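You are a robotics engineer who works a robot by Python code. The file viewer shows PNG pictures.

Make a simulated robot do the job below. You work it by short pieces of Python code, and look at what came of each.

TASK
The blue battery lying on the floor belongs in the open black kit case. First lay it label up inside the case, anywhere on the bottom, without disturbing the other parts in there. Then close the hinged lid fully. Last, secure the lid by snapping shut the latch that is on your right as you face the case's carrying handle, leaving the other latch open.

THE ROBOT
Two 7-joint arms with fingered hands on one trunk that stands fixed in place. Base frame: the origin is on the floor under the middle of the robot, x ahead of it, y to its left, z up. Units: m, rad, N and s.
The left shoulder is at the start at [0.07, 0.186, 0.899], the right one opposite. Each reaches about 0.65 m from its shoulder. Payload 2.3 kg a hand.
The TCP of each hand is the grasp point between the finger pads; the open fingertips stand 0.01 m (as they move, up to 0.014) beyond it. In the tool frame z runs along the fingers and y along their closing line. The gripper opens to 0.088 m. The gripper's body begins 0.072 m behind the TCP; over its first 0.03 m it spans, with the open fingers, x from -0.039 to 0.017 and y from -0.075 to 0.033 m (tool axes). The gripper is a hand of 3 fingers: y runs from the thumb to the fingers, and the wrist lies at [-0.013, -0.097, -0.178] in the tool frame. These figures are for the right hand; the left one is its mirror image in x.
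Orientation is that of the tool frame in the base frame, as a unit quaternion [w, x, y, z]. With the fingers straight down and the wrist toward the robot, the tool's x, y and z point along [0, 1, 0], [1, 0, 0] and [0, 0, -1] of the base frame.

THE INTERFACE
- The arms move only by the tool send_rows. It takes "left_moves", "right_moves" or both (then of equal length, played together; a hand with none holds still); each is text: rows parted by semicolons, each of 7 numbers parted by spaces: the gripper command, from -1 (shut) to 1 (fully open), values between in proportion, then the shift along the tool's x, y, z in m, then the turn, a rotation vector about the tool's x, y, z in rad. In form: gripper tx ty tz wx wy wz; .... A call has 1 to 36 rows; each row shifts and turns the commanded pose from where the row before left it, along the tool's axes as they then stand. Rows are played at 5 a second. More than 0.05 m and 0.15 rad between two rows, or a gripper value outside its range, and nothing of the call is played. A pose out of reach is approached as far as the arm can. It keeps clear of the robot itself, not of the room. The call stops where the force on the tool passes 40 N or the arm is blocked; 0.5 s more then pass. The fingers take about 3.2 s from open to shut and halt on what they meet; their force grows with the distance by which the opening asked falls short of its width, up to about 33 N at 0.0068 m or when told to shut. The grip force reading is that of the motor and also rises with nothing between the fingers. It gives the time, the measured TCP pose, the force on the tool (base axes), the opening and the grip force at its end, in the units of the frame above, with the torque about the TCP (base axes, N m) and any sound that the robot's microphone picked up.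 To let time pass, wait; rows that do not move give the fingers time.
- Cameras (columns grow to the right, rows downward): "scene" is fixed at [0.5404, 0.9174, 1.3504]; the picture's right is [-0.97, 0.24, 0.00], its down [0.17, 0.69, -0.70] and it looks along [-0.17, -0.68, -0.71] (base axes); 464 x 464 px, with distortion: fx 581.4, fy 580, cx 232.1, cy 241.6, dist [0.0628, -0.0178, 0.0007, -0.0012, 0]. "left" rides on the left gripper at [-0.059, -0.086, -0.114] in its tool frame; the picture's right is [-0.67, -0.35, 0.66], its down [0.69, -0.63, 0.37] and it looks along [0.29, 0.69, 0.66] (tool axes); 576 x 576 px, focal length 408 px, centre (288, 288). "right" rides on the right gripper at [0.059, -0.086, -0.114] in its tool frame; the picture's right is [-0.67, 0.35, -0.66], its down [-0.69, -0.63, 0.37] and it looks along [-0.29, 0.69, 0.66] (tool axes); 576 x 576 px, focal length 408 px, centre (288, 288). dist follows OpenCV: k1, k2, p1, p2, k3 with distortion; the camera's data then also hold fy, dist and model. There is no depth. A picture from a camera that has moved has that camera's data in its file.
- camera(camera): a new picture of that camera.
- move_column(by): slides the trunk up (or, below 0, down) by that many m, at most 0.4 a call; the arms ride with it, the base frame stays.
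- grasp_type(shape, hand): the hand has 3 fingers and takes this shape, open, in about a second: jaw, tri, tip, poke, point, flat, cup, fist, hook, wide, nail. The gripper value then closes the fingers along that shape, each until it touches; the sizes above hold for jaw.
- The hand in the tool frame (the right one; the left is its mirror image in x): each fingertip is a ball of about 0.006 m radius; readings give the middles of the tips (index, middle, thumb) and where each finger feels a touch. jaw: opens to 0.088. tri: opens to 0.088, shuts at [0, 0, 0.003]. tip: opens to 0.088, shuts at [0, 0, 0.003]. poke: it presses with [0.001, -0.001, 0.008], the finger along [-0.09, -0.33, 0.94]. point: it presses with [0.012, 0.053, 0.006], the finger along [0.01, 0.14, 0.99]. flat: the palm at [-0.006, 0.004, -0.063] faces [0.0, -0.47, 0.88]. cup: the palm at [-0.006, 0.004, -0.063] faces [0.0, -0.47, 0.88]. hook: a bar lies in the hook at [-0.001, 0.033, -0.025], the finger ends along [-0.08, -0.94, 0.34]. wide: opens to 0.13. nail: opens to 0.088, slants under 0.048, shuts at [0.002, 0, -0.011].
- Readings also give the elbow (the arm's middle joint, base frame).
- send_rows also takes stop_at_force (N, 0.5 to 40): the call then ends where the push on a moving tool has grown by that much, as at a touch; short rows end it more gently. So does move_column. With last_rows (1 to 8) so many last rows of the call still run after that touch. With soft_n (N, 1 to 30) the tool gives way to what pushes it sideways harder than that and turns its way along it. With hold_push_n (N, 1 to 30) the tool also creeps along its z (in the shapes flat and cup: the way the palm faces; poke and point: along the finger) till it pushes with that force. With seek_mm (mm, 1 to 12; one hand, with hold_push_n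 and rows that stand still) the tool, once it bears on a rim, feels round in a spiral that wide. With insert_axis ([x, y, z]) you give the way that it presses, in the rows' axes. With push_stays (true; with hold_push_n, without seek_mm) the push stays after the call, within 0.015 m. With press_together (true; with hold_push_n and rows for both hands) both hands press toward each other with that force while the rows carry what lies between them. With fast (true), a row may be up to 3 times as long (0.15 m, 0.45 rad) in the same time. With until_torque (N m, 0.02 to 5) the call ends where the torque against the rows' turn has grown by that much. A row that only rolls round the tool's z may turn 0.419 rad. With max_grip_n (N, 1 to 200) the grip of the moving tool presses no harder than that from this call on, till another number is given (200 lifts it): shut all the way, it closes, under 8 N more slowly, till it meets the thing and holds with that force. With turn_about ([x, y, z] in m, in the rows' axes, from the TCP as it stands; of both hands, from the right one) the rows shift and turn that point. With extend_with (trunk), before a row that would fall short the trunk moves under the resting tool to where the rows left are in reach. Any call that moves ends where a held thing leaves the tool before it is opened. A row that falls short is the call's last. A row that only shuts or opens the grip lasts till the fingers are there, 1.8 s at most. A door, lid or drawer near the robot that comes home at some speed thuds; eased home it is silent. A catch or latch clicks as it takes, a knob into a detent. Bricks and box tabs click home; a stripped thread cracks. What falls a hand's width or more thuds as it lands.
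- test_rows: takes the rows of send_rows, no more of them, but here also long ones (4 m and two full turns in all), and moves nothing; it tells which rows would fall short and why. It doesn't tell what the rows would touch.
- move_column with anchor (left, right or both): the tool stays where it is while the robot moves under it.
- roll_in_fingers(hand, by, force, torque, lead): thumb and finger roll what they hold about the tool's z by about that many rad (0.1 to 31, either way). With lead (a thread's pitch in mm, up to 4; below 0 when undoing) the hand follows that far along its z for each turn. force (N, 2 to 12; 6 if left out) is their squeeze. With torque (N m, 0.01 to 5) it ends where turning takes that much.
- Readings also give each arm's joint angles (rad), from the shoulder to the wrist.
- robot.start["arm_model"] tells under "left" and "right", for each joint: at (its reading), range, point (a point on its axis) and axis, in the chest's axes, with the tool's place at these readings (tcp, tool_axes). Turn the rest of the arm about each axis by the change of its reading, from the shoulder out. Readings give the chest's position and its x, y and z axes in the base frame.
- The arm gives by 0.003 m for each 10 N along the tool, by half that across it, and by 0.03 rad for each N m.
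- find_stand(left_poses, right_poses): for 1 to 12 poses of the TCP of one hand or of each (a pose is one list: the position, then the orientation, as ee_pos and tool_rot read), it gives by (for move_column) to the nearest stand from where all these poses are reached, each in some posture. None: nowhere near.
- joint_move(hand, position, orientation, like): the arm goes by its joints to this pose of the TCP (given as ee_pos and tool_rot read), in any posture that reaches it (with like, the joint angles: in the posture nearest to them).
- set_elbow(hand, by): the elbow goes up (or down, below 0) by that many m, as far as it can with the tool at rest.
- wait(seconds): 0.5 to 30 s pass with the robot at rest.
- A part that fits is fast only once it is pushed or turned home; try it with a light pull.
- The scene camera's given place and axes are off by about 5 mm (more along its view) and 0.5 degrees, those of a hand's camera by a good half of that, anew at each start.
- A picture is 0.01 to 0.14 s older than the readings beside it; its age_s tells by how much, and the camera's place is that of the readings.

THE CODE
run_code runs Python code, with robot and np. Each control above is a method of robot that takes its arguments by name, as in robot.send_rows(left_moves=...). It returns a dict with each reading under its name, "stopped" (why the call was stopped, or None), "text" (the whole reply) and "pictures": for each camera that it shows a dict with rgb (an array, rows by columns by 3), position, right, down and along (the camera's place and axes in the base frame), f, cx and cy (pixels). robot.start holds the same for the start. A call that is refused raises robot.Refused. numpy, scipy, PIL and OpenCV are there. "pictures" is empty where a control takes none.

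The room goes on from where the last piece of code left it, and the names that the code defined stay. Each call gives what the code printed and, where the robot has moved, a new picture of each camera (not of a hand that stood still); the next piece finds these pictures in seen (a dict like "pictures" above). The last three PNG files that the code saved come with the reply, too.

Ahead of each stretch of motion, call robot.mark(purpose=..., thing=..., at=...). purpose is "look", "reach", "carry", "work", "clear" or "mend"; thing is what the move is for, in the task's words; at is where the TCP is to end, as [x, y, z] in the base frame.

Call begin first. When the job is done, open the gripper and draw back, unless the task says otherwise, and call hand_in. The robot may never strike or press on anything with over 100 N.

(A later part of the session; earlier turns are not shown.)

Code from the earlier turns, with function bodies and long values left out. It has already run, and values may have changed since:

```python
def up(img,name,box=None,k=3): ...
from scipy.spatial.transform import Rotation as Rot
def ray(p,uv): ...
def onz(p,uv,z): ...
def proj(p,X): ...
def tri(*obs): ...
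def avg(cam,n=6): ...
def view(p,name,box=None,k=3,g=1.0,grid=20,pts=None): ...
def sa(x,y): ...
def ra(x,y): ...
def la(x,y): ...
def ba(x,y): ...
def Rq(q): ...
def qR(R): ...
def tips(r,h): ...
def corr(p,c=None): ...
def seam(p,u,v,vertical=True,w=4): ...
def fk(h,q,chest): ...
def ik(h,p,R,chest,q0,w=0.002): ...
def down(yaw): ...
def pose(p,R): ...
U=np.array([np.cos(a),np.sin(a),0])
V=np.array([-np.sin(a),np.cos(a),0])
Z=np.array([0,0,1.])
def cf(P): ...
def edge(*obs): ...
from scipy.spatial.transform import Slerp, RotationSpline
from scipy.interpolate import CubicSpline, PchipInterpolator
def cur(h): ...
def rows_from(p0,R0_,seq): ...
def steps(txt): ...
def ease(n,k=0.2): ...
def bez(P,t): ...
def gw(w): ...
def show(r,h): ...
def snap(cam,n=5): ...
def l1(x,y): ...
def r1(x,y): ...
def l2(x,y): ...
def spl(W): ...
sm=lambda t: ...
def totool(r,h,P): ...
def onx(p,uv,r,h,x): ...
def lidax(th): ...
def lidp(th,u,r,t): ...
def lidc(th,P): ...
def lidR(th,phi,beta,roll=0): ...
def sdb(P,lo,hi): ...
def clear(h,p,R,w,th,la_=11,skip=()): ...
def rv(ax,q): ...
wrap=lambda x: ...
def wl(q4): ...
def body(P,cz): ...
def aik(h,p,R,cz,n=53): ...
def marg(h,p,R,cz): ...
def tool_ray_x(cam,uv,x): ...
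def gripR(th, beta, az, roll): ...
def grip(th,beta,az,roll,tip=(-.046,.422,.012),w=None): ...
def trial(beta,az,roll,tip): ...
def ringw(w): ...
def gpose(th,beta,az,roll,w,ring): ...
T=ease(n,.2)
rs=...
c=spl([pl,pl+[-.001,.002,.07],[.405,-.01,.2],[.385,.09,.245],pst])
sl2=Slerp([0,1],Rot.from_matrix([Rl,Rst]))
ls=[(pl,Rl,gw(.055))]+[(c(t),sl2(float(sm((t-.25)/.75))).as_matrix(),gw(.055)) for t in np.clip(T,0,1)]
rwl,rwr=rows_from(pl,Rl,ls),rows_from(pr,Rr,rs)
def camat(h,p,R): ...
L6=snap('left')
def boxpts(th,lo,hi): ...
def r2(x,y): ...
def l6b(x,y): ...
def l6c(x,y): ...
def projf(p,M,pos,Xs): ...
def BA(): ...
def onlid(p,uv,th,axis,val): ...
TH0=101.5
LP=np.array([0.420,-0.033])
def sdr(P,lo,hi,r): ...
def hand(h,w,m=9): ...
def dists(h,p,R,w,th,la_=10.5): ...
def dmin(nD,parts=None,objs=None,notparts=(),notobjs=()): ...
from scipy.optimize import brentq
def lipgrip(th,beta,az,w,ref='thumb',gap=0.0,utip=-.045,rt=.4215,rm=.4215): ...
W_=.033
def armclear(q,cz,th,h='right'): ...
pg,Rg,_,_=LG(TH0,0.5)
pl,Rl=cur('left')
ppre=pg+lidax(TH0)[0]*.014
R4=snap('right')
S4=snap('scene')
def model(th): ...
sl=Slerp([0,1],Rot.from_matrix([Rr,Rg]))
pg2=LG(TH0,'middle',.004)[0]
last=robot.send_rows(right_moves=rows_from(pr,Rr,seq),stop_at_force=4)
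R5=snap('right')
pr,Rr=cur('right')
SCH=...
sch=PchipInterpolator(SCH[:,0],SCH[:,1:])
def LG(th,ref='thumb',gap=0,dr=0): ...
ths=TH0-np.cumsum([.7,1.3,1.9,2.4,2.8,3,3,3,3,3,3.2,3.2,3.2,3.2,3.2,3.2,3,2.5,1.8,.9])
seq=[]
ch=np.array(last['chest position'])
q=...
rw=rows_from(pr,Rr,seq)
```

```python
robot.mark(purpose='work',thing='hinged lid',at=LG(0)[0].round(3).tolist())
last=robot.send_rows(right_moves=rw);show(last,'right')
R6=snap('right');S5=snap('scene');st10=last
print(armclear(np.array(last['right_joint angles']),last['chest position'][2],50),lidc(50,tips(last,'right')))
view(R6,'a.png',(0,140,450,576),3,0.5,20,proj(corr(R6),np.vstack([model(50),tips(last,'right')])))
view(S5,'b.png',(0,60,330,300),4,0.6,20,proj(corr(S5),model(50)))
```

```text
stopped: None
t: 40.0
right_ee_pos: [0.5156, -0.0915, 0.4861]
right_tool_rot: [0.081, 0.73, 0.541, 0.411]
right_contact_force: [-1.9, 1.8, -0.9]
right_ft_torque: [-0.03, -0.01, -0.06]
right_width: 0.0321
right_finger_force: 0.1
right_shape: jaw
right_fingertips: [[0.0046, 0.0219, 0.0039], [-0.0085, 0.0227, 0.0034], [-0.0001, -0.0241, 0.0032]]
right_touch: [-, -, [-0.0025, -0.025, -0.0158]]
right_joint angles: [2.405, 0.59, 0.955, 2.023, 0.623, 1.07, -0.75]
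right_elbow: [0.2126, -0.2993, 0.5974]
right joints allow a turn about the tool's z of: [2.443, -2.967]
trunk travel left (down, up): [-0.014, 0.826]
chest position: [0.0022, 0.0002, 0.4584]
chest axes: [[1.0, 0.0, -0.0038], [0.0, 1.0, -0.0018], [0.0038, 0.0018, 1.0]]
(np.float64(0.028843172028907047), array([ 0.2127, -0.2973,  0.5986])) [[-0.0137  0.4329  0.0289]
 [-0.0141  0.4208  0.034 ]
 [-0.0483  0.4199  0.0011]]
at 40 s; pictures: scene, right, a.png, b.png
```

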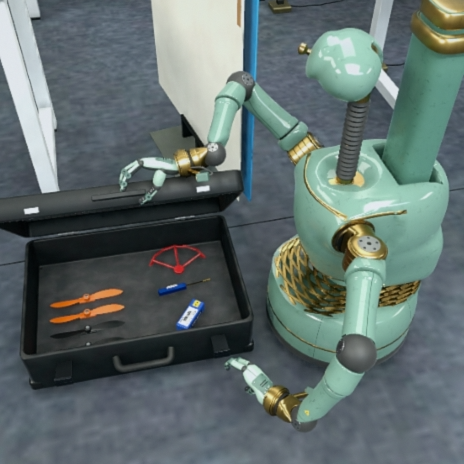

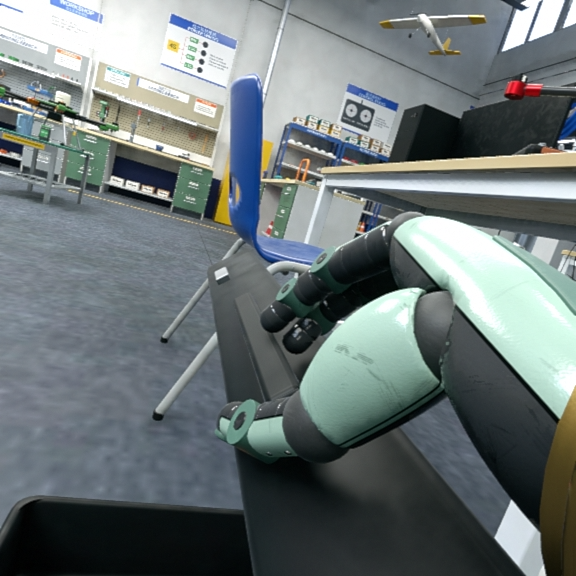

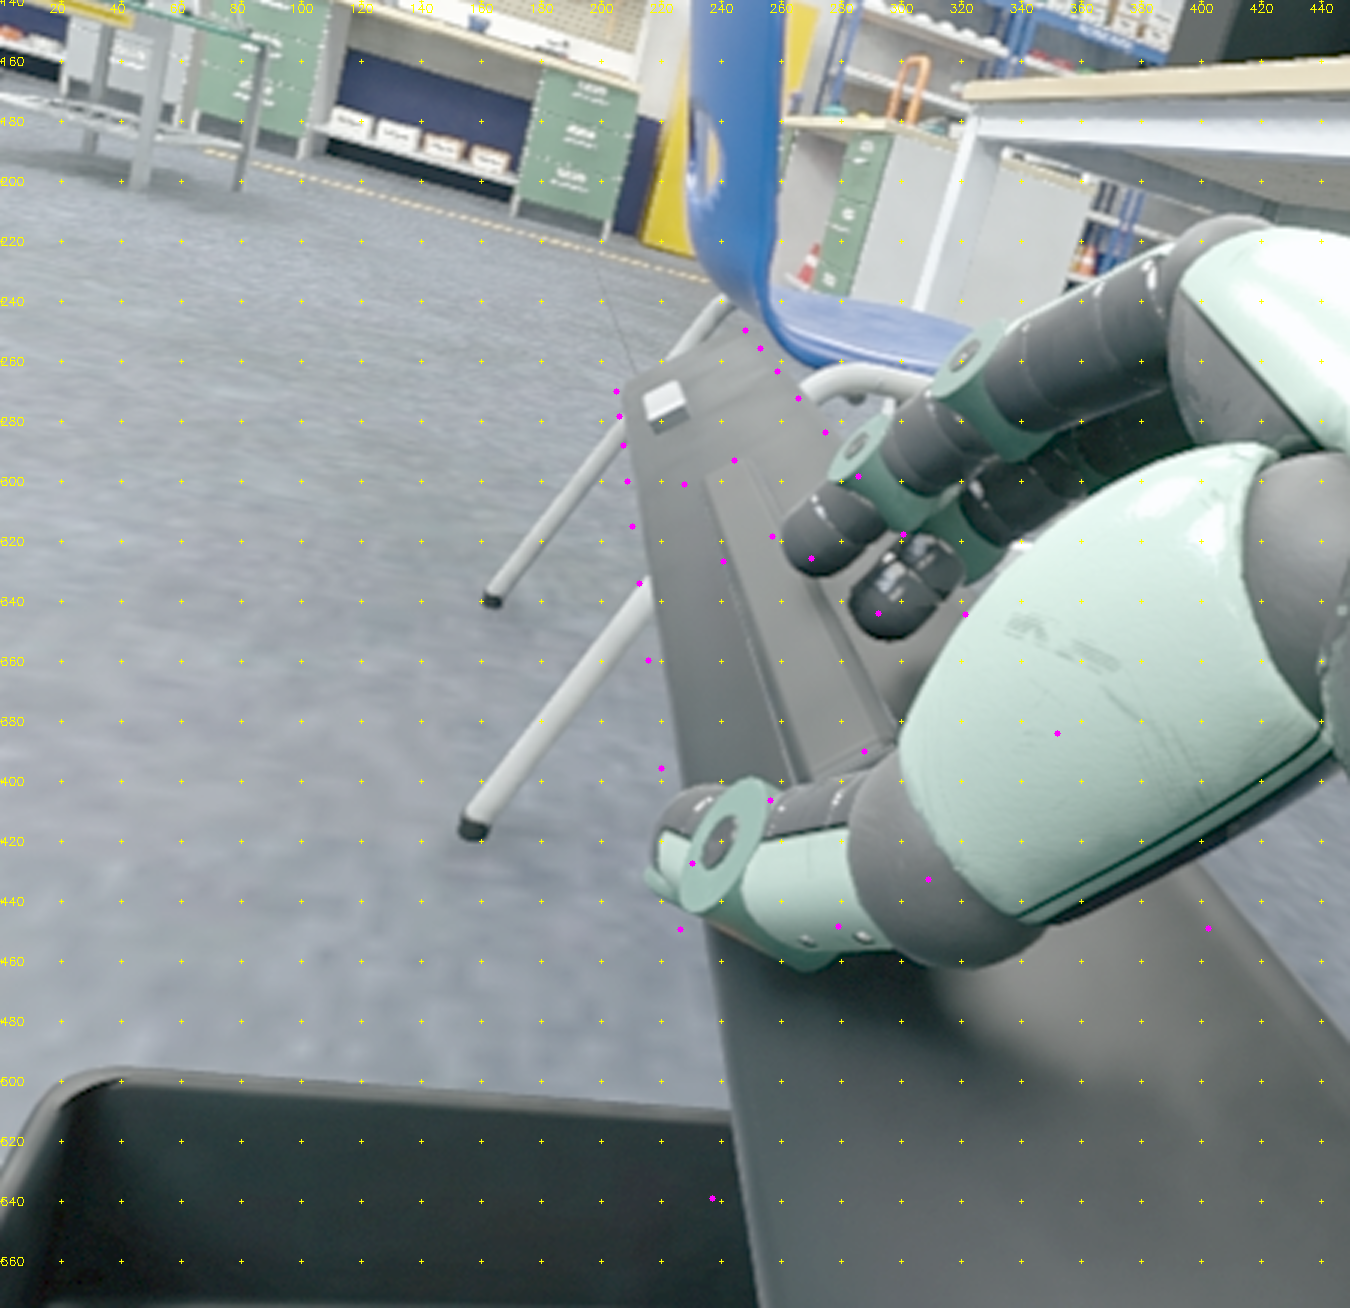

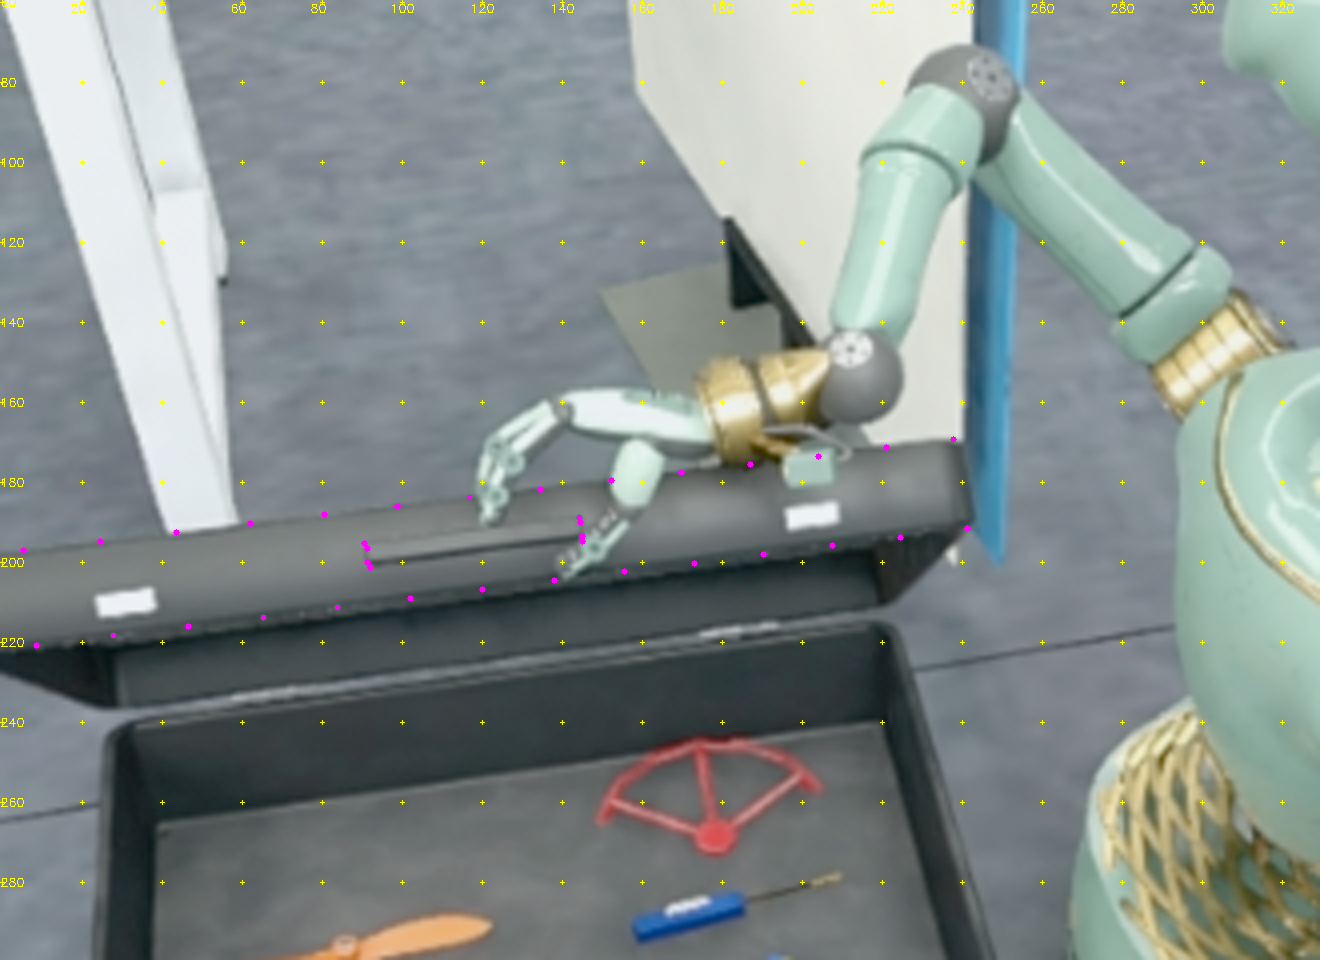

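```python
pr,Rr=cur('right');print('touch',lidc(50.2,pr+Rr@[-0.0025,-0.025,-0.0158]))
st=np.array([1,2,2.8,3.2,3.2,3.2,3.2,3.2,3.2,3.2,3,3,2.8,2.6,2.3,2,1.7,1.4,1.1,.8,.6,.5,.4]);ths=50-np.cumsum(st)*50.3/st.sum()
seq=[(*LG(th,dr=-.0005)[:2],gw(W_)) for th in ths]
rw=rows_from(pr,Rr,seq);print(steps(rw));tt=robot.test_rows(right_moves=rw)['text'];print(tt)
if tt.startswith('every row'):
    last=robot.send_rows(right_moves=rw);show(last,'right')
    R7=snap('right');S6=snap('scene');L8=snap('left');st11=last
    print(lidc(0,tips(last,'right')))
    view(R7,'a.png',(0,140,450,576),3,0.5,20,proj(corr(R7),np.vstack([model(0),tips(last,'right')])))
    view(L8,'b.png',(220,0,576,450),3,0.45,20,proj(corr(L8),model(0)))
```

```text
touch [-0.0619  0.4226  0.0128]
(23, np.float64(0.0239), np.float64(0.045))
every row is in reach
right fingertips at the last pose, as now bent (base frame): [[0.54, 0.082, 0.175], [0.54, 0.068, 0.179], [0.504, 0.07, 0.149]]
stopped: None
t: 45.1
right_ee_pos: [0.519, 0.0763, 0.1695]
right_tool_rot: [0.292, 0.624, 0.704, 0.171]
right_contact_force: [-5.5, 1.9, 9.1]
right_ft_torque: [-0.1, -0.05, -0.16]
right_width: 0.0347
right_finger_force: 0.0
right_shape: jaw
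right_fingertips: [[0.0045, 0.0233, 0.0035], [-0.0104, 0.0254, 0.0029], [-0.0015, -0.0216, 0.0022]]
right_touch: [-, [-0.0058, 0.0243, 0.0095], [-0.0023, -0.0235, -0.0117]]
right_joint angles: [1.213, -0.351, 0.915, 0.843, 0.133, 1.192, -1.206]
right_elbow: [0.2608, -0.0936, 0.3714]
right joints allow a turn about the tool's z of: [0.0, -1.745]
trunk travel left (down, up): [-0.014, 0.826]
chest position: [0.0016, 0.0014, 0.4569]
chest axes: [[1.0, -0.0002, -0.0015], [0.0002, 1.0, -0.0031], [0.0015, 0.0031, 1.0]]
[[-0.0159  0.4353  0.0319]
 [-0.0133  0.4212  0.0366]
 [-0.0508  0.421   0.0069]]
at 45 s; pictures: scene, right, a.png, b.png
```

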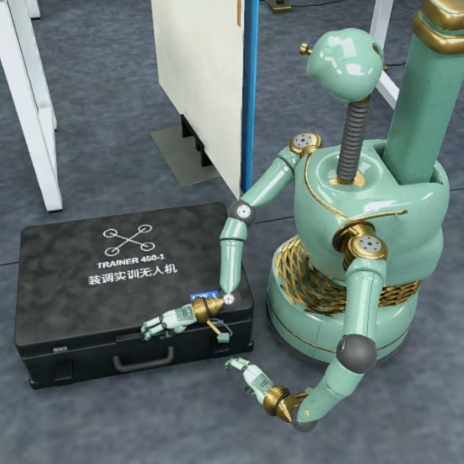

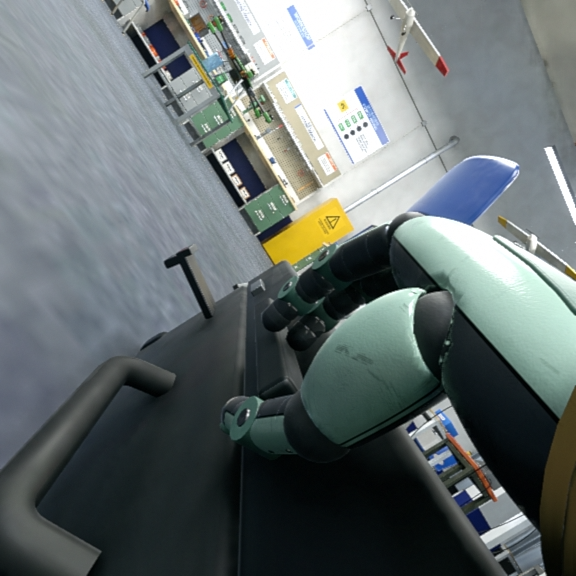

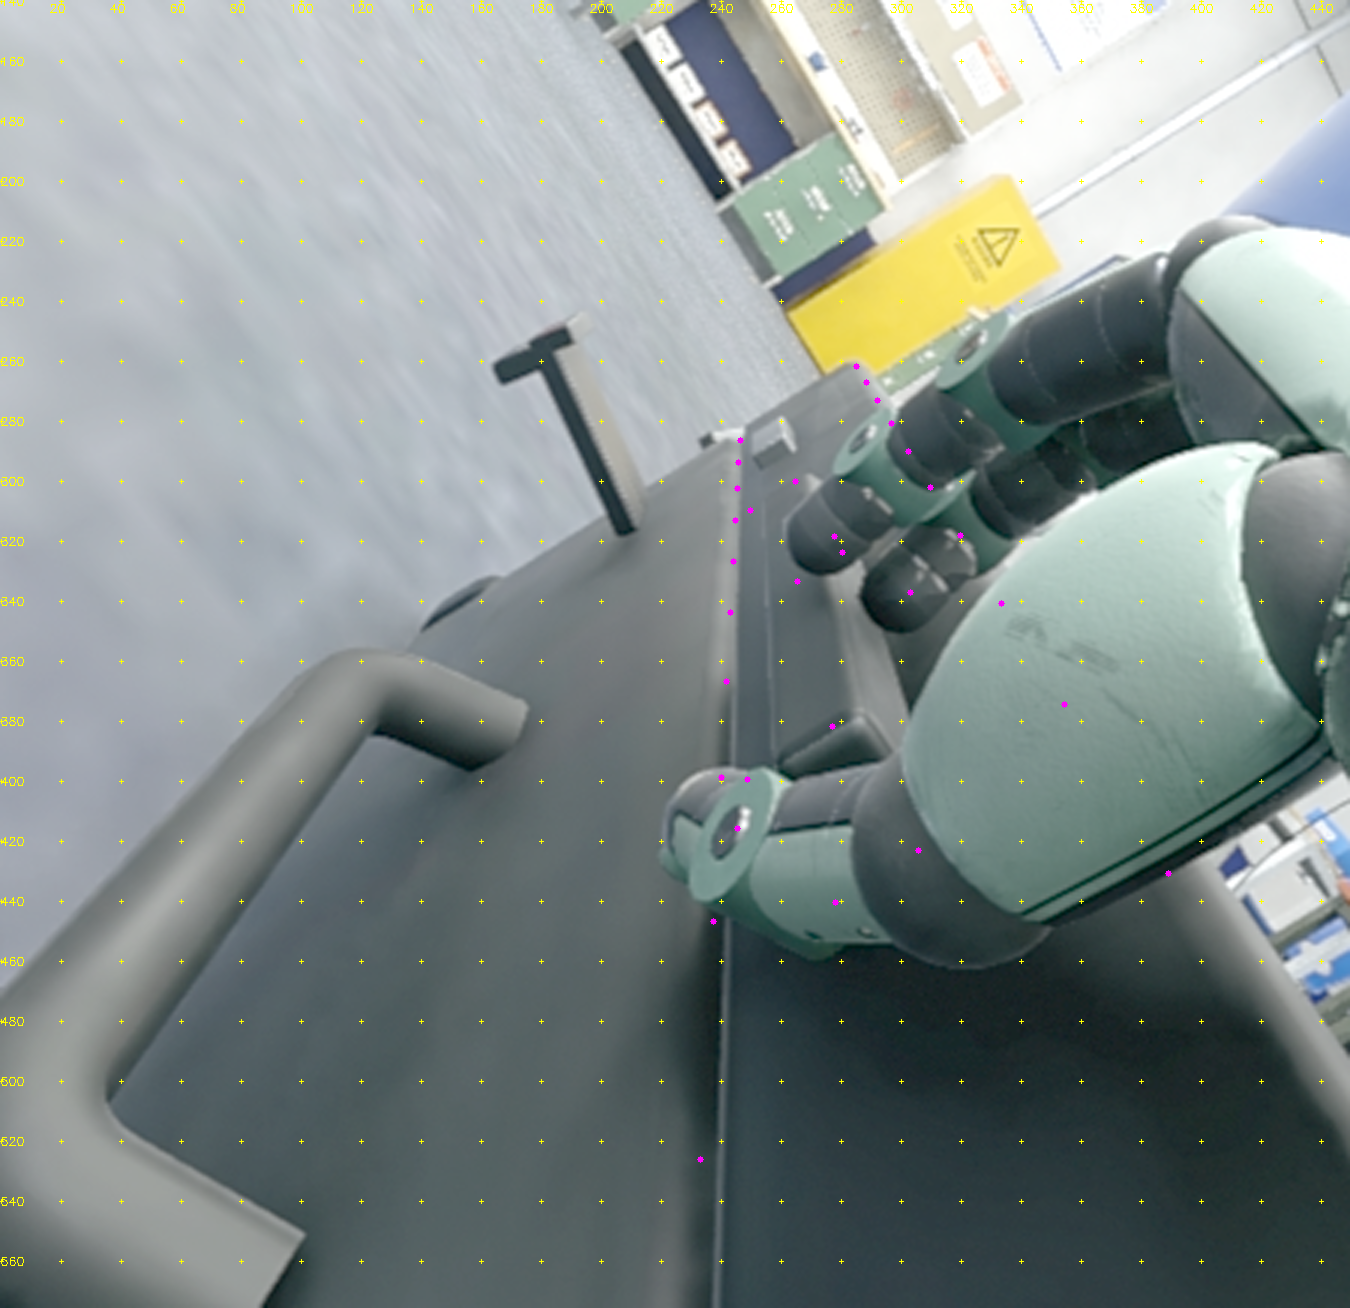

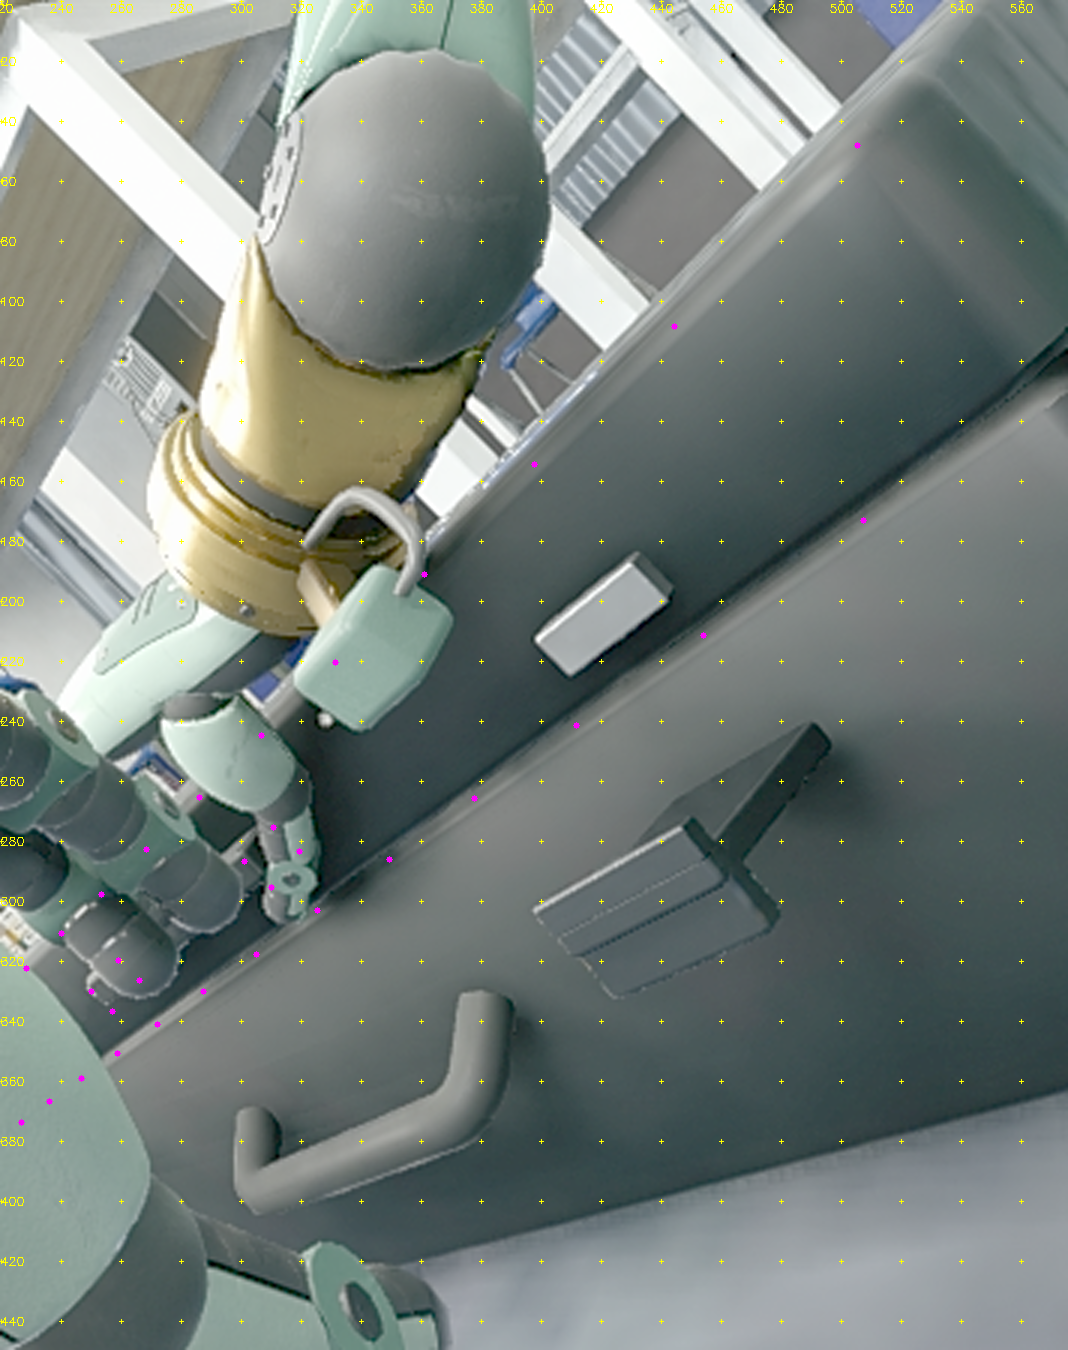

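```python
def l8(x,y): return (x/3+220-.33,y/3-.33)
for nm,a_,b_ in [('hook near',(681,823),(1011,445)),('hook far',(532,909),(727,551)),('tab near',(773,928),(1155,617)),('tab far',(616,999),(862,699)),('root top',(812,722),(1183,232)),('root bot',(833,743),(1218,268))]:
    Y,e=tri((corr(L8),l8(*a_)),(corr(L6),l6b(*b_)));print(nm,lidc(0,Y),e,onlid(L8,l8(*a_),0,0,-.1718 if 'far' in nm else -.211))
for q in [(534,640),(628,562),(667,600),(570,677)]: print('keeper',onlid(L8,l8(*q),0,1,.4175))
def r7(x,y): return (x/3-.33,y/3+140-.33)
for nm,q in [('root bot',(618,536)),('root top',(637,530)),('tab end out',(492,366)),('tab end in',(502,386)),('hook out',(569,320)),('hook in',(578,339)),('plate bot at tab',(540,370))]: print(nm,onlid(R7,r7(*q),0,0,.168))
hand0=hand
def hand(h,w,m=9):
    n,Q,r=hand0(h,w,m);y=w/2+.0062;sx=1 if h=='right' else -1
    return np.r_[n,['thumb','index','middle']],np.vstack([Q,[0,-y-.002,.0075],[.005*sx,y,.007],[-.009*sx,y,.007]]),np.r_[r,.0035,.0035,.0035]
def dists(h,p,R,w,th,la_=10.5):
    n,Q,rad=hand(h,w);W=p+Q@R.T;Ld=lidc(th,W);C=lidc(0,W)
    ca,sa_=np.cos(np.radians(la_)),np.sin(np.radians(la_));d=C[:,1:]-LP;La=np.stack([C[:,0],d@[ca,sa_],d@[-sa_,ca]],1)
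    D={'lid':np.maximum(sdr(Ld,[-.287,.008,-.03],[.287,.412,.050],.006),-.006-Ld[:,2]),'lip':sdr(Ld,[-.06,.40,.0145],[.06,.429,.0275],.001),'keeper':sdb(Ld,[-.209,.41,.003],[-.175,.4175,.017]),
       'base':sdb(C,[-.287,.008,-.148],[.287,.41,-.006]),'handle':sdb(C,[-.08,.41,-.066],[.08,.458,-.049]),
       'latch':sdb(La,[-.2105,0,-.003],[-.1725,.061,.003]),'tab':sdb(La,[-.2115,.0545,-.0145],[-.1715,.0605,.01]),'floor':W[:,2]}
    return n,{k:v-rad for k,v in D.items()}
WL=.055;TT=np.array([0,-.0343,.0027])
def latch(al,gap=0):
    R=lidR(0,np.interp(al,[10,80],[64,80]),np.interp(al,[10,80],[33,26]));s_=np.interp(al,[10,50,90],[.047,.043,.042]);ca,sa_=np.cos(np.radians(al)),np.sin(np.radians(al))
    P=lambda n:lidp(0,-.191,*(LP+s_*np.array([ca,sa_])+n*np.array([-sa_,ca])))-R@TT
    def g(n):
        nn,D=dists('left',P(n),R,WL,0,al);m=np.isin(nn,['thumb','thumb2','thumb3']);return min(D['latch'][m].min(),D['tab'][m].min())
    n=brentq(g,-.04,-.009);return P(n-gap),R,n
for al in (10.5,20,30,40,50,60,70,80,90):
    p,R,n=latch(al);nD=dists('left',p,R,WL,0,al)
    print(al,round(n,4),lidc(0,p+R@TT).round(4),dmin(nD,['thumb','thumb2'],['tab'])[0],dmin(nD,notparts=['thumb','thumb2']),round(marg('left',p,R,.457),2))
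pr,Rr=cur('right');pl,Rl=cur('left')
pR=np.array([.44,-.13,.33]);RR=lidR(0,0,62)
c=spl([pr,pr-.012*U+.004*V+.003*Z,pr-.028*U+.009*V+.018*Z,pr-.038*U+.006*V+.065*Z,pr-.055*U-.07*V+.135*Z,pR]);sl=Slerp([0,1],Rot.from_matrix([Rr,RR]))
T=np.cumsum([.02,.03,.04,.06,.08,.1,.11,.11,.11,.11,.1,.07,.04,.02]);T/=T[-1]
rs=[(pr,Rr,gw(.046))]+[(c(t),sl(float(sm((t-.2)/.8))).as_matrix(),gw(.046+.03*sm((t-.3)/.7))) for t in T]
pa,Ra,_=latch(10.5,.007);sl2=Slerp([0,1],Rot.from_matrix([Rl,Ra]))
ls=[(pl,Rl,gw(WL))]*5+[(bez([pl,pa+.05*V-.004*Z-.012*U,pa],t),sl2(min(t,1)).as_matrix(),gw(WL)) for t in ease(10,.3)]
print([dmin(dists('right',p,R,(g+1)*.044,0)) for p,R,g in rs[:8]]);print([dmin(dists('left',p,R,WL,0)) for p,R,g in ls[6:]])
rwl,rwr=rows_from(pl,Rl,ls),rows_from(pr,Rr,rs);print(steps(rwl),steps(rwr));print(robot.test_rows(left_moves=rwl,right_moves=rwr)['text'])
```

```text
hook near [-0.2049  0.4687 -0.0182] [0.0, 0.0] [-0.211   0.4772 -0.0149]
hook far [-0.1606  0.4661 -0.0194] [0.0001, 0.0001] [-0.1718  0.4781 -0.0148]
tab near [-0.2027  0.469  -0.0457] [0.0003, 0.0003] [-0.211   0.4801 -0.0397]
tab far [-0.1593  0.4668 -0.047 ] [0.0002, 0.0002] [-0.1718  0.4798 -0.0401]
root top [-0.2013  0.4022 -0.0382] [0.0002, 0.0002] [-0.211   0.4204 -0.0316]
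root bot [-0.2021  0.4036 -0.0444] [0.0001, 0.0001] [-0.211   0.4204 -0.0379]
keeper [-0.1757  0.4175  0.0187]
keeper [-0.2053  0.4175  0.0188]
keeper [-0.2056  0.4175  0.0072]
keeper [-0.1755  0.4175  0.0066]
root bot [ 0.168   0.42   -0.0384]
root top [ 0.168   0.4185 -0.0328]
tab end out [ 0.168   0.4805 -0.0399]
tab end in [ 0.168   0.4744 -0.0409]
hook out [ 0.168   0.4798 -0.0144]
hook in [ 0.168   0.474  -0.0154]
plate bot at tab [ 0.168   0.4724 -0.0293]
10.5 -0.0232 [-0.191   0.4704 -0.0472] 0.0 (0.0107, 'keeper', 'index') 0.66
20 -0.0206 [-0.191   0.4703 -0.0366] -0.0 (0.011, 'keeper', 'index') 0.64
30 -0.0188 [-0.191   0.4684 -0.0268] 0.0 (0.0142, 'tab', 'thumb3') 0.62
40 -0.0167 [-0.191   0.4644 -0.0175] -0.0 (0.0117, 'lid', 'index') 0.6
50 -0.014 [-0.191   0.4584 -0.0091] -0.0 (0.0069, 'lid', 'index') 0.62
60 -0.0112 [-0.191   0.4511 -0.0016] 0.0 (0.006, 'lid', 'index') 0.64
Traceback (most recent call last):
  File "code36", line 27, in <module>
    p,R,n=latch(al);nD=dists('left',p,R,WL,0,al)
          ~~~~~^^^^
  File "code36", line 25, in latch
    n=brentq(g,-.04,-.009);return P(n-gap),R,n
ValueError: f(a) and f(b) must have different signs
at 45 s; pictures: none, as the robot has not moved
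```

```python
LP=np.array([.420,-.0345])
def latch(al,gap=0):
    R=lidR(0,np.interp(al,[10,80],[64,80]),np.interp(al,[10,70],[32,24]));s_=np.interp(al,[10,50,90],[.047,.044,.043]);ca,sa_=np.cos(np.radians(al)),np.sin(np.radians(al))
    P=lambda n:lidp(0,-.191,*(LP+s_*np.array([ca,sa_])+n*np.array([-sa_,ca])))-R@TT
    def g(n):
        nn,D=dists('left',P(n),R,WL,0,al);m=np.isin(nn,['thumb','thumb2','thumb3']);return min(D['latch'][m].min(),D['tab'][m].min())
    n=brentq(g,-.04,-.006);return P(n-gap),R,n
for al in (10,20,30,40,50,60,70,80,90):
    p,R,n=latch(al);nD=dists('left',p,R,WL,0,al)
    print(al,round(n,4),lidc(0,p+R@TT).round(4),dmin(nD,['thumb','thumb2'],['tab'])[0],dmin(nD,notparts=['thumb','thumb2']),round(marg('left',p,R,.457),2))
pr,Rr=cur('right');pl,Rl=cur('left')
pR=np.array([.44,-.13,.33]);RR=lidR(0,0,62)
c=spl([pr,pr-.012*U+.004*V+.004*Z,pr-.028*U+.009*V+.020*Z,pr-.038*U+.006*V+.067*Z,pr-.055*U-.07*V+.135*Z,pR]);sl=Slerp([0,1],Rot.from_matrix([Rr,RR]))
T=np.cumsum([.02,.03,.04,.06,.08,.1,.11,.11,.11,.11,.1,.07,.04,.02]);T/=T[-1]
rs=[(pr,Rr,gw(.048))]+[(c(t),sl(float(sm((t-.2)/.8))).as_matrix(),gw(.048+.04*sm((t-.3)/.7))) for t in T]
pa,Ra,_=latch(10,.006);sl2=Slerp([0,1],Rot.from_matrix([Rl,Ra]))
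ls=[(pl,Rl,gw(WL))]*5+[(bez([pl,pa+.06*V-.012*Z-.012*U,pa],t),sl2(min(t,1)).as_matrix(),gw(WL)) for t in ease(10,.3)]
print([dmin(dists('right',p,R,(g+1)*.044,0)) for p,R,g in rs[:8]]);print([dmin(dists('left',p,R,WL,0,10)) for p,R,g in ls[6:]])
rwl,rwr=rows_from(pl,Rl,ls),rows_from(pr,Rr,rs);print(steps(rwl),steps(rwr));print(robot.test_rows(left_moves=rwl,right_moves=rwr)['text'])
```

```text
10 -0.023 [-0.191   0.4703 -0.049 ] -0.0 (0.0114, 'keeper', 'index') 0.65
20 -0.0204 [-0.191   0.4704 -0.0378] 0.0 (0.0123, 'keeper', 'index') 0.63
30 -0.0186 [-0.191   0.4687 -0.0279] 0.0 (0.0148, 'tab', 'thumb3') 0.6
40 -0.0166 [-0.191   0.465  -0.0185] 0.0 (0.0141, 'lid', 'index') 0.6
50 -0.0143 [-0.191   0.4592 -0.01  ] 0.0 (0.01, 'lid', 'index') 0.6
60 -0.0117 [-0.191   0.452  -0.0024] 0.0 (0.0089, 'lid', 'index') 0.63
70 -0.0089 [-0.191   0.4432  0.0033] 0.0006 (0.0109, 'lid', 'index') 0.61
80 -0.0096 [-0.191   0.437   0.0064] 0.0028 (0.0126, 'lid', 'index') 0.59
90 -0.0103 [-0.191   0.4303  0.0085] 0.0044 (0.0145, 'lid', 'index') 0.63
[(0.0011, 'lid', 'thumb3'), (0.0031, 'lid', 'thumb3'), (0.006, 'lid', 'thumb3'), (0.009, 'lid', 'thumb3'), (0.0124, 'lid', 'thumb'), (0.0151, 'lid', 'thumb'), (0.0322, 'lid', 'thumb'), (0.0559, 'lid', 'thumb')]
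[(0.0695, 'tab', 'index'), (0.0509, 'tab', 'index'), (0.0336, 'tab', 'index'), (0.0183, 'tab', 'index'), (0.0094, 'tab', 'index'), (0.0084, 'tab', 'middle'), (0.0121, 'tab', 'thumb'), (0.0081, 'tab', 'thumb'), (0.0045, 'tab', 'thumb2')]
(15, np.float64(0.0199), np.float64(0.0446)) (15, np.float64(0.0384), np.float64(0.0587))
every row is in reach
left fingertips at the last pose, as now bent (base frame): [[0.375, 0.091, 0.151], [0.388, 0.097, 0.151], [0.365, 0.126, 0.093]]
right fingertips at the last pose, as now bent (base frame): [[0.464, -0.128, 0.335], [0.466, -0.143, 0.335], [0.424, -0.133, 0.314]]
at 45 s; pictures: scene
```

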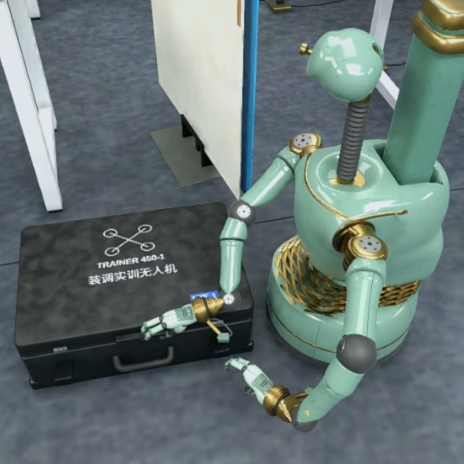

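```python
robot.mark(purpose='clear',thing='hinged lid',at=pR.tolist())
last=robot.send_rows(right_moves=rows_from(pr,Rr,[(pr+.002*Z,Rr,gw(.048))]));print(last['stopped'],last['right_width'],last['right_contact_force'],last.get('right_touch'),lidc(0,tips(last,'right')))
pr,Rr=cur('right');pl,Rl=cur('left')
robot.mark(purpose='reach',thing='latch on the right',at=pa.round(3).tolist())
last=robot.send_rows(left_moves=rows_from(pl,Rl,ls[1:]),right_moves=rows_from(pr,Rr,rs[1:]));show(last,'both')
L9=snap('left');st12=last;print(lidc(0,tips(last,'left')))
def latpts(al):
    ca,sa_=np.cos(np.radians(al)),np.sin(np.radians(al))
    return [lidp(0,u,*(LP+s_*np.array([ca,sa_])+n*np.array([-sa_,ca]))) for u in (-.211,-.172) for s_,n in [(0,.003),(0,-.003),(.0605,.01),(.0605,-.0145)]]
view(L9,'a.png',(200,130,576,540),3,0.45,20,proj(corr(L9),np.vstack([latpts(10),tips(last,'left')])))
```

```text
None 0.0461 [-0.5, 1.5, 2.6] None [[-0.0081  0.4356  0.0356]
 [-0.0069  0.4222  0.0385]
 [-0.0554  0.42    0.0025]]
stopped: None
t: 49.0
left_ee_pos: [0.3732, 0.1128, 0.1252]
left_tool_rot: [0.474, 0.856, 0.182, 0.102]
left_contact_force: [1.0, 0.0, 0.3]
left_ft_torque: [-0.01, 0.0, -0.01]
left_width: 0.0547
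left_finger_force: 0.0
left_shape: jaw
left_fingertips: [[-0.0054, 0.0332, 0.003], [0.0091, 0.0331, 0.0022], [0.0005, -0.0343, 0.0027]]
left_joint angles: [1.016, 0.6, 0.639, 0.974, -1.984, 1.461, 0.216]
left_elbow: [0.229, 0.3032, 0.3349]
right_ee_pos: [0.4395, -0.1317, 0.3278]
right_tool_rot: [0.174, 0.695, 0.676, 0.172]
right_contact_force: [0.5, -0.2, -0.2]
right_ft_torque: [-0.01, 0.0, -0.02]
right_width: 0.0816
right_finger_force: 0.0
right_shape: jaw
right_fingertips: [[0.0052, 0.0498, 0.0019], [-0.0089, 0.05, 0.0035], [-0.0004, -0.0504, 0.0018]]
right_joint angles: [1.873, 0.836, 1.145, 2.398, 0.398, 1.433, -1.318]
right_elbow: [0.2347, -0.3429, 0.4972]
left joints allow a turn about the tool's z of: [3.665, -6.283]
right joints allow a turn about the tool's z of: [5.061, -1.222]
trunk travel left (down, up): [-0.014, 0.826]
chest position: [0.0023, -0.0005, 0.4566]
chest axes: [[1.0, 0.0, -0.0043], [0.0, 1.0, -0.0003], [0.0043, 0.0003, 1.0]]
[[-0.1787  0.4373  0.0036]
 [-0.1661  0.4443  0.004 ]
 [-0.1893  0.4723 -0.0534]]
at 51 s; pictures: scene, right, left, a.png
```

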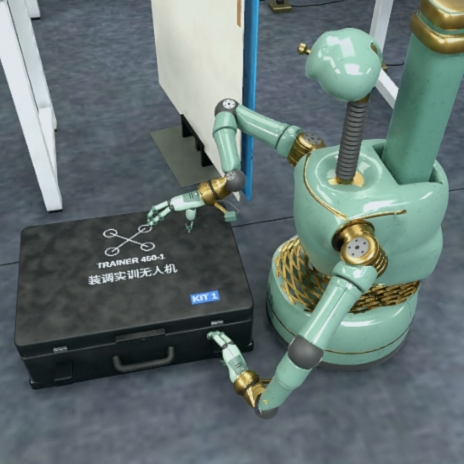

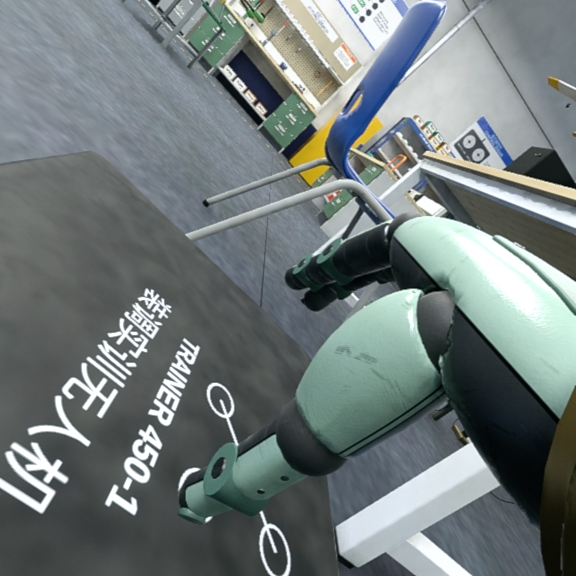

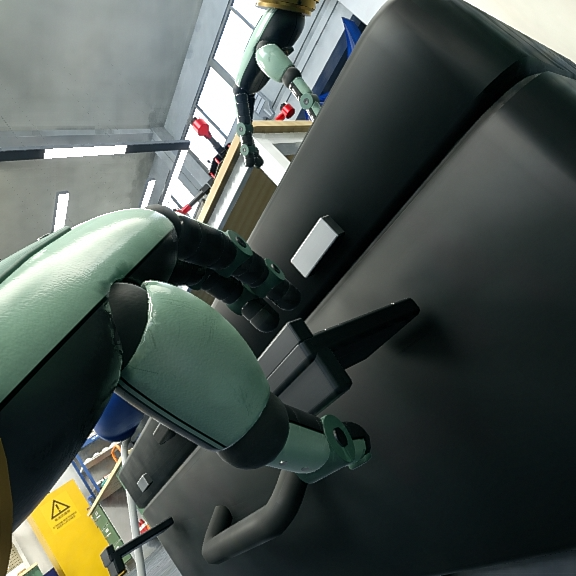

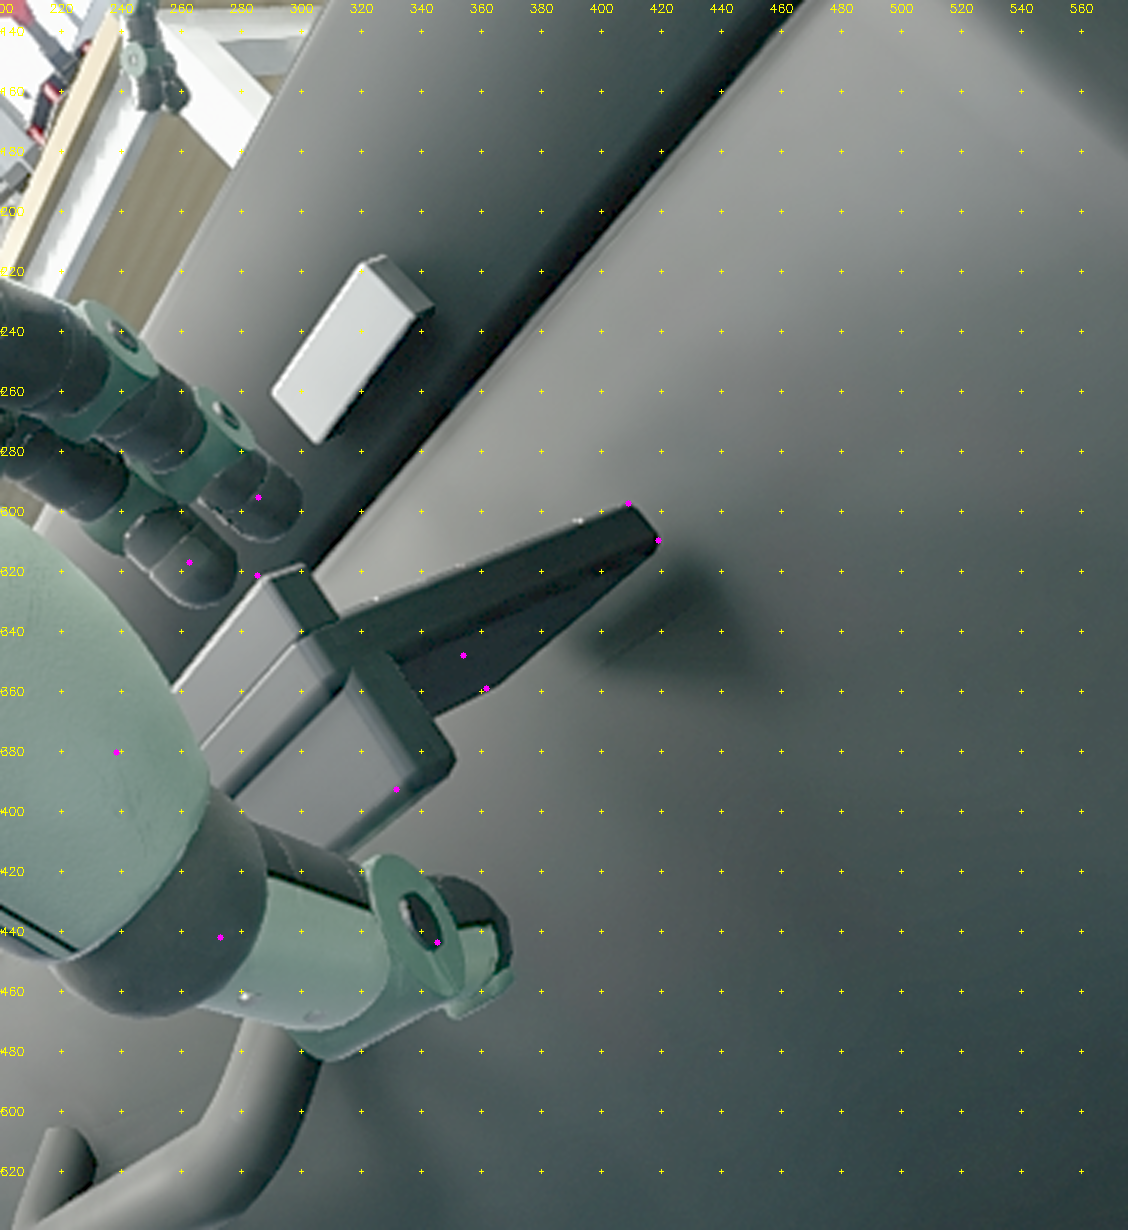

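```python
def l9(x,y): return (x/3+200-.33,y/3+130-.33)
kp=np.array([onlid(L9,l9(*q),0,1,.4175) for q in [(271,393),(362,261),(416,316),(317,444)]]);print(kp)
pl,Rl=cur('left')
seq=[(*latch(al)[:2],gw(WL)) for al in np.arange(10,90.1,5)]
pe,Re,_=seq[-1]
seq+=[(pe-V*d,Re,gw(WL)) for d in (.002,.004,.006,.008)]
rw=rows_from(pl,Rl,seq);print(steps(rw));tt=robot.test_rows(left_moves=rw)['text'];print(tt)
if kp[:2,2].mean()<0.0205 and tt.startswith('every row'):
    robot.mark(purpose='work',thing='latch on the right',at=pe.round(3).tolist())
    last=robot.send_rows(left_moves=rw,stop_at_force=16);show(last,'left')
    L10=snap('left');st13=last;print(lidc(0,tips(last,'left')))
    view(L10,'a.png',(200,200,520,576),3,0.45,20,proj(corr(L10),np.vstack([latpts(90),tips(last,'left')])))
```

```text
[[-0.1768  0.4175  0.0187]
 [-0.2061  0.4175  0.0186]
 [-0.2062  0.4175  0.0072]
 [-0.1768  0.4175  0.0075]]
(21, np.float64(0.006), np.float64(0.0231))
every row is in reach
left fingertips at the last pose, as now bent (base frame): [[0.361, 0.05, 0.218], [0.375, 0.052, 0.219], [0.363, 0.078, 0.156]]
stopped: None
t: 57.9
left_ee_pos: [0.3654, 0.0724, 0.1894]
left_tool_rot: [0.538, 0.84, 0.056, 0.037]
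left_contact_force: [0.4, 11.6, 2.7]
left_ft_torque: [0.49, 0.02, 0.0]
left_width: 0.0552
left_finger_force: 0.1
left_shape: jaw
left_fingertips: [[-0.0054, 0.0332, 0.003], [0.0091, 0.0331, 0.0022], [0.0008, -0.0377, 0.0019]]
left_touch: [-, -, [-0.0013, -0.0387, 0.0078]]
left_joint angles: [1.197, 0.545, 0.621, 1.042, -2.154, 1.548, 0.365]
left_elbow: [0.2498, 0.2915, 0.3682]
left joints allow a turn about the tool's z of: [3.84, -5.411]
trunk travel left (down, up): [-0.014, 0.826]
chest position: [0.0022, -0.0001, 0.4569]
chest axes: [[1.0, 0.0008, -0.0041], [-0.0008, 1.0, -0.0008], [0.0041, 0.0008, 1.0]]
heard: click
[[-0.1915  0.3998  0.0702]
 [-0.1774  0.403   0.0705]
 [-0.1906  0.4311  0.0063]]
at 60 s; pictures: scene, left, a.png
```

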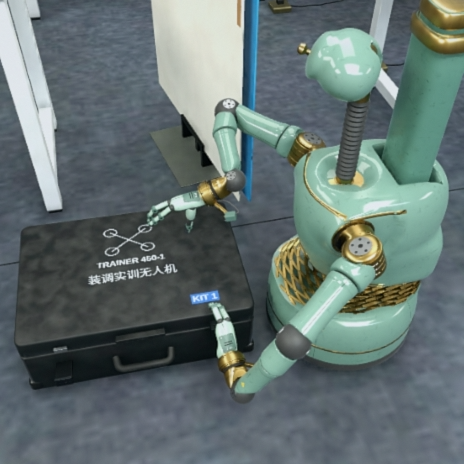

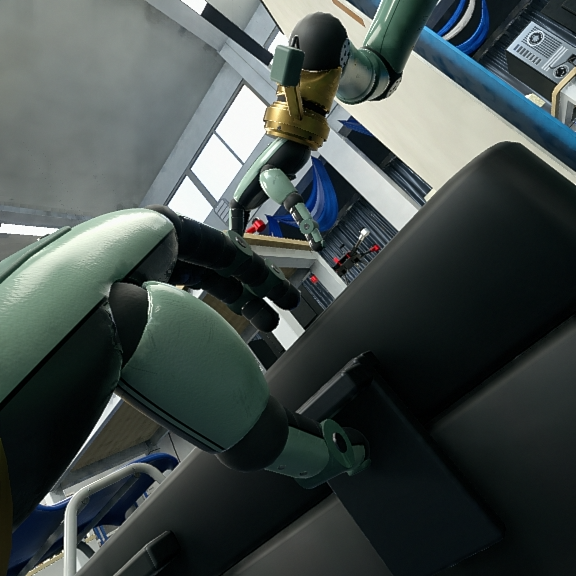

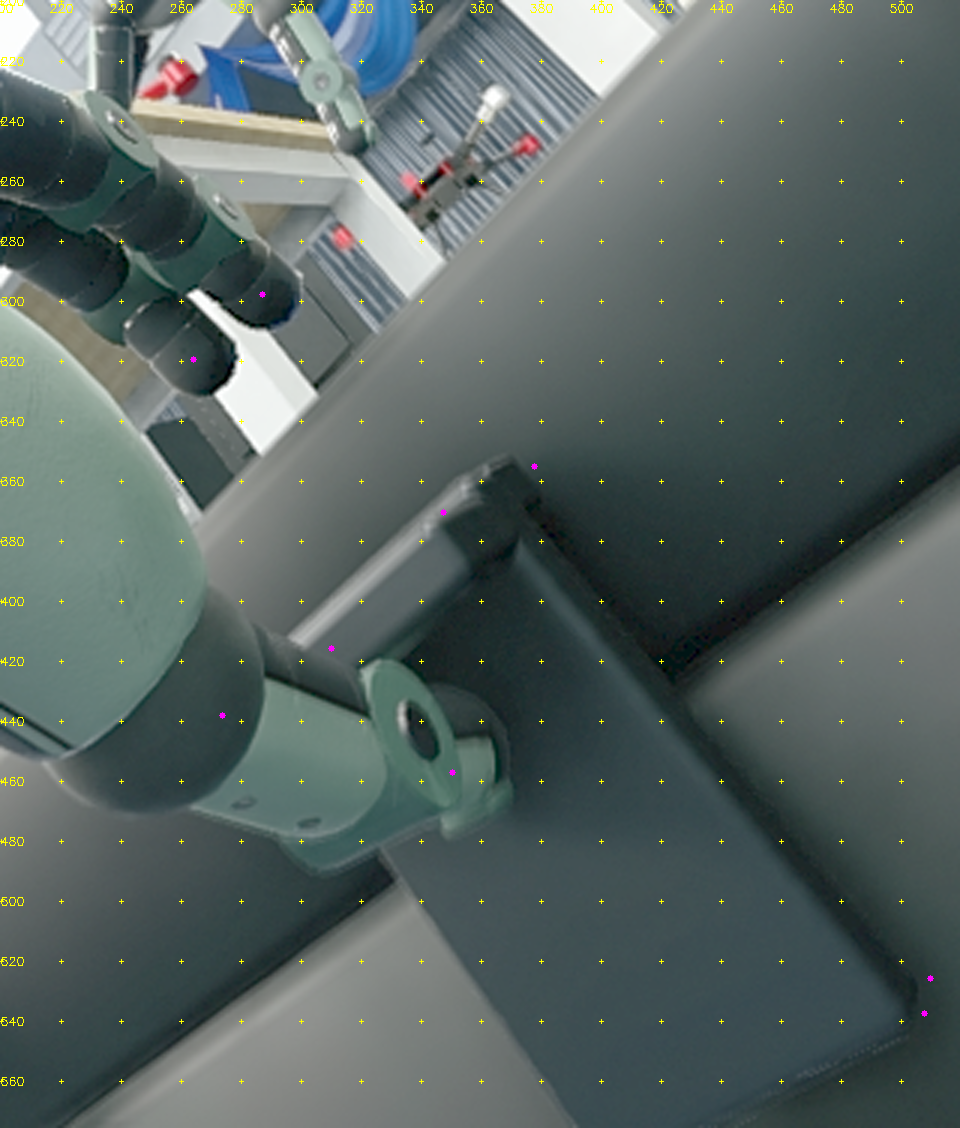

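```python
pl,Rl=cur('left');pf=pl+.125*V-.04*U+.04*Z;Rf=lidR(0,66,36);sl=Slerp([0,1],Rot.from_matrix([Rl,Rf]))
seq=[(bez([pl,pl+.07*V-.008*U,pf],t),sl(min(t,1)).as_matrix(),gw(WL+(.088-WL)*sm((t-.1)/.6))) for t in ease(9,.3)]
rw=rows_from(pl,Rl,seq);tt=robot.test_rows(left_moves=rw)['text'];print(steps(rw),tt)
if tt.startswith('every row'):
    robot.mark(purpose='clear',thing='latch on the right',at=pf.round(3).tolist())
    last=robot.send_rows(left_moves=rw);show(last,'both')
    L11=snap('left');S7=snap('scene')
    view(L11,'a.png',(230,150,576,520),3,0.45,20,proj(corr(L11),np.array(latpts(90))))
    view(S7,'b.png',(0,190,280,400),5,0.5,0,[sa(1010,1160),sa(135,1315),sa(216,1281),sa(291,1272)])
```

```text
(9, np.float64(0.0202), np.float64(0.0445)) every row is in reach
left fingertips at the last pose, as now bent (base frame): [[0.332, 0.172, 0.253], [0.345, 0.177, 0.253], [0.323, 0.209, 0.198]]
stopped: None
t: 64.1
left_ee_pos: [0.3269, 0.1937, 0.2266]
left_tool_rot: [0.453, 0.872, 0.167, 0.083]
left_contact_force: [0.2, -0.1, 0.0]
left_ft_torque: [0.02, -0.01, -0.02]
left_width: 0.0825
left_finger_force: 0.0
left_shape: jaw
left_fingertips: [[-0.0046, 0.0481, 0.0029], [0.0091, 0.05, 0.0034], [0.0002, -0.0504, 0.0003]]
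left_joint angles: [1.649, 1.131, 0.333, 1.546, -2.354, 1.351, 0.325]
left_elbow: [0.1775, 0.3908, 0.4451]
right_ee_pos: [0.4395, -0.1323, 0.3285]
right_tool_rot: [0.174, 0.695, 0.676, 0.171]
right_contact_force: [-0.4, -0.4, 0.1]
right_ft_torque: [0.02, -0.02, 0.0]
right_width: 0.0816
right_finger_force: 0.1
right_shape: jaw
right_fingertips: [[0.0052, 0.0498, 0.0019], [-0.0089, 0.05, 0.0035], [-0.0004, -0.0504, 0.0018]]
right_joint angles: [1.873, 0.84, 1.141, 2.396, 0.394, 1.429, -1.318]
right_elbow: [0.2344, -0.3406, 0.4959]
left joints allow a turn about the tool's z of: [3.84, -1.222]
trunk travel left (down, up): [-0.014, 0.826]
chest position: [0.0035, 0.0001, 0.4582]
chest axes: [[1.0, 0.0, -0.0039], [0.0, 1.0, -0.0011], [0.0039, 0.0011, 1.0]]
at 68 s; pictures: scene, left, a.png, b.png
```

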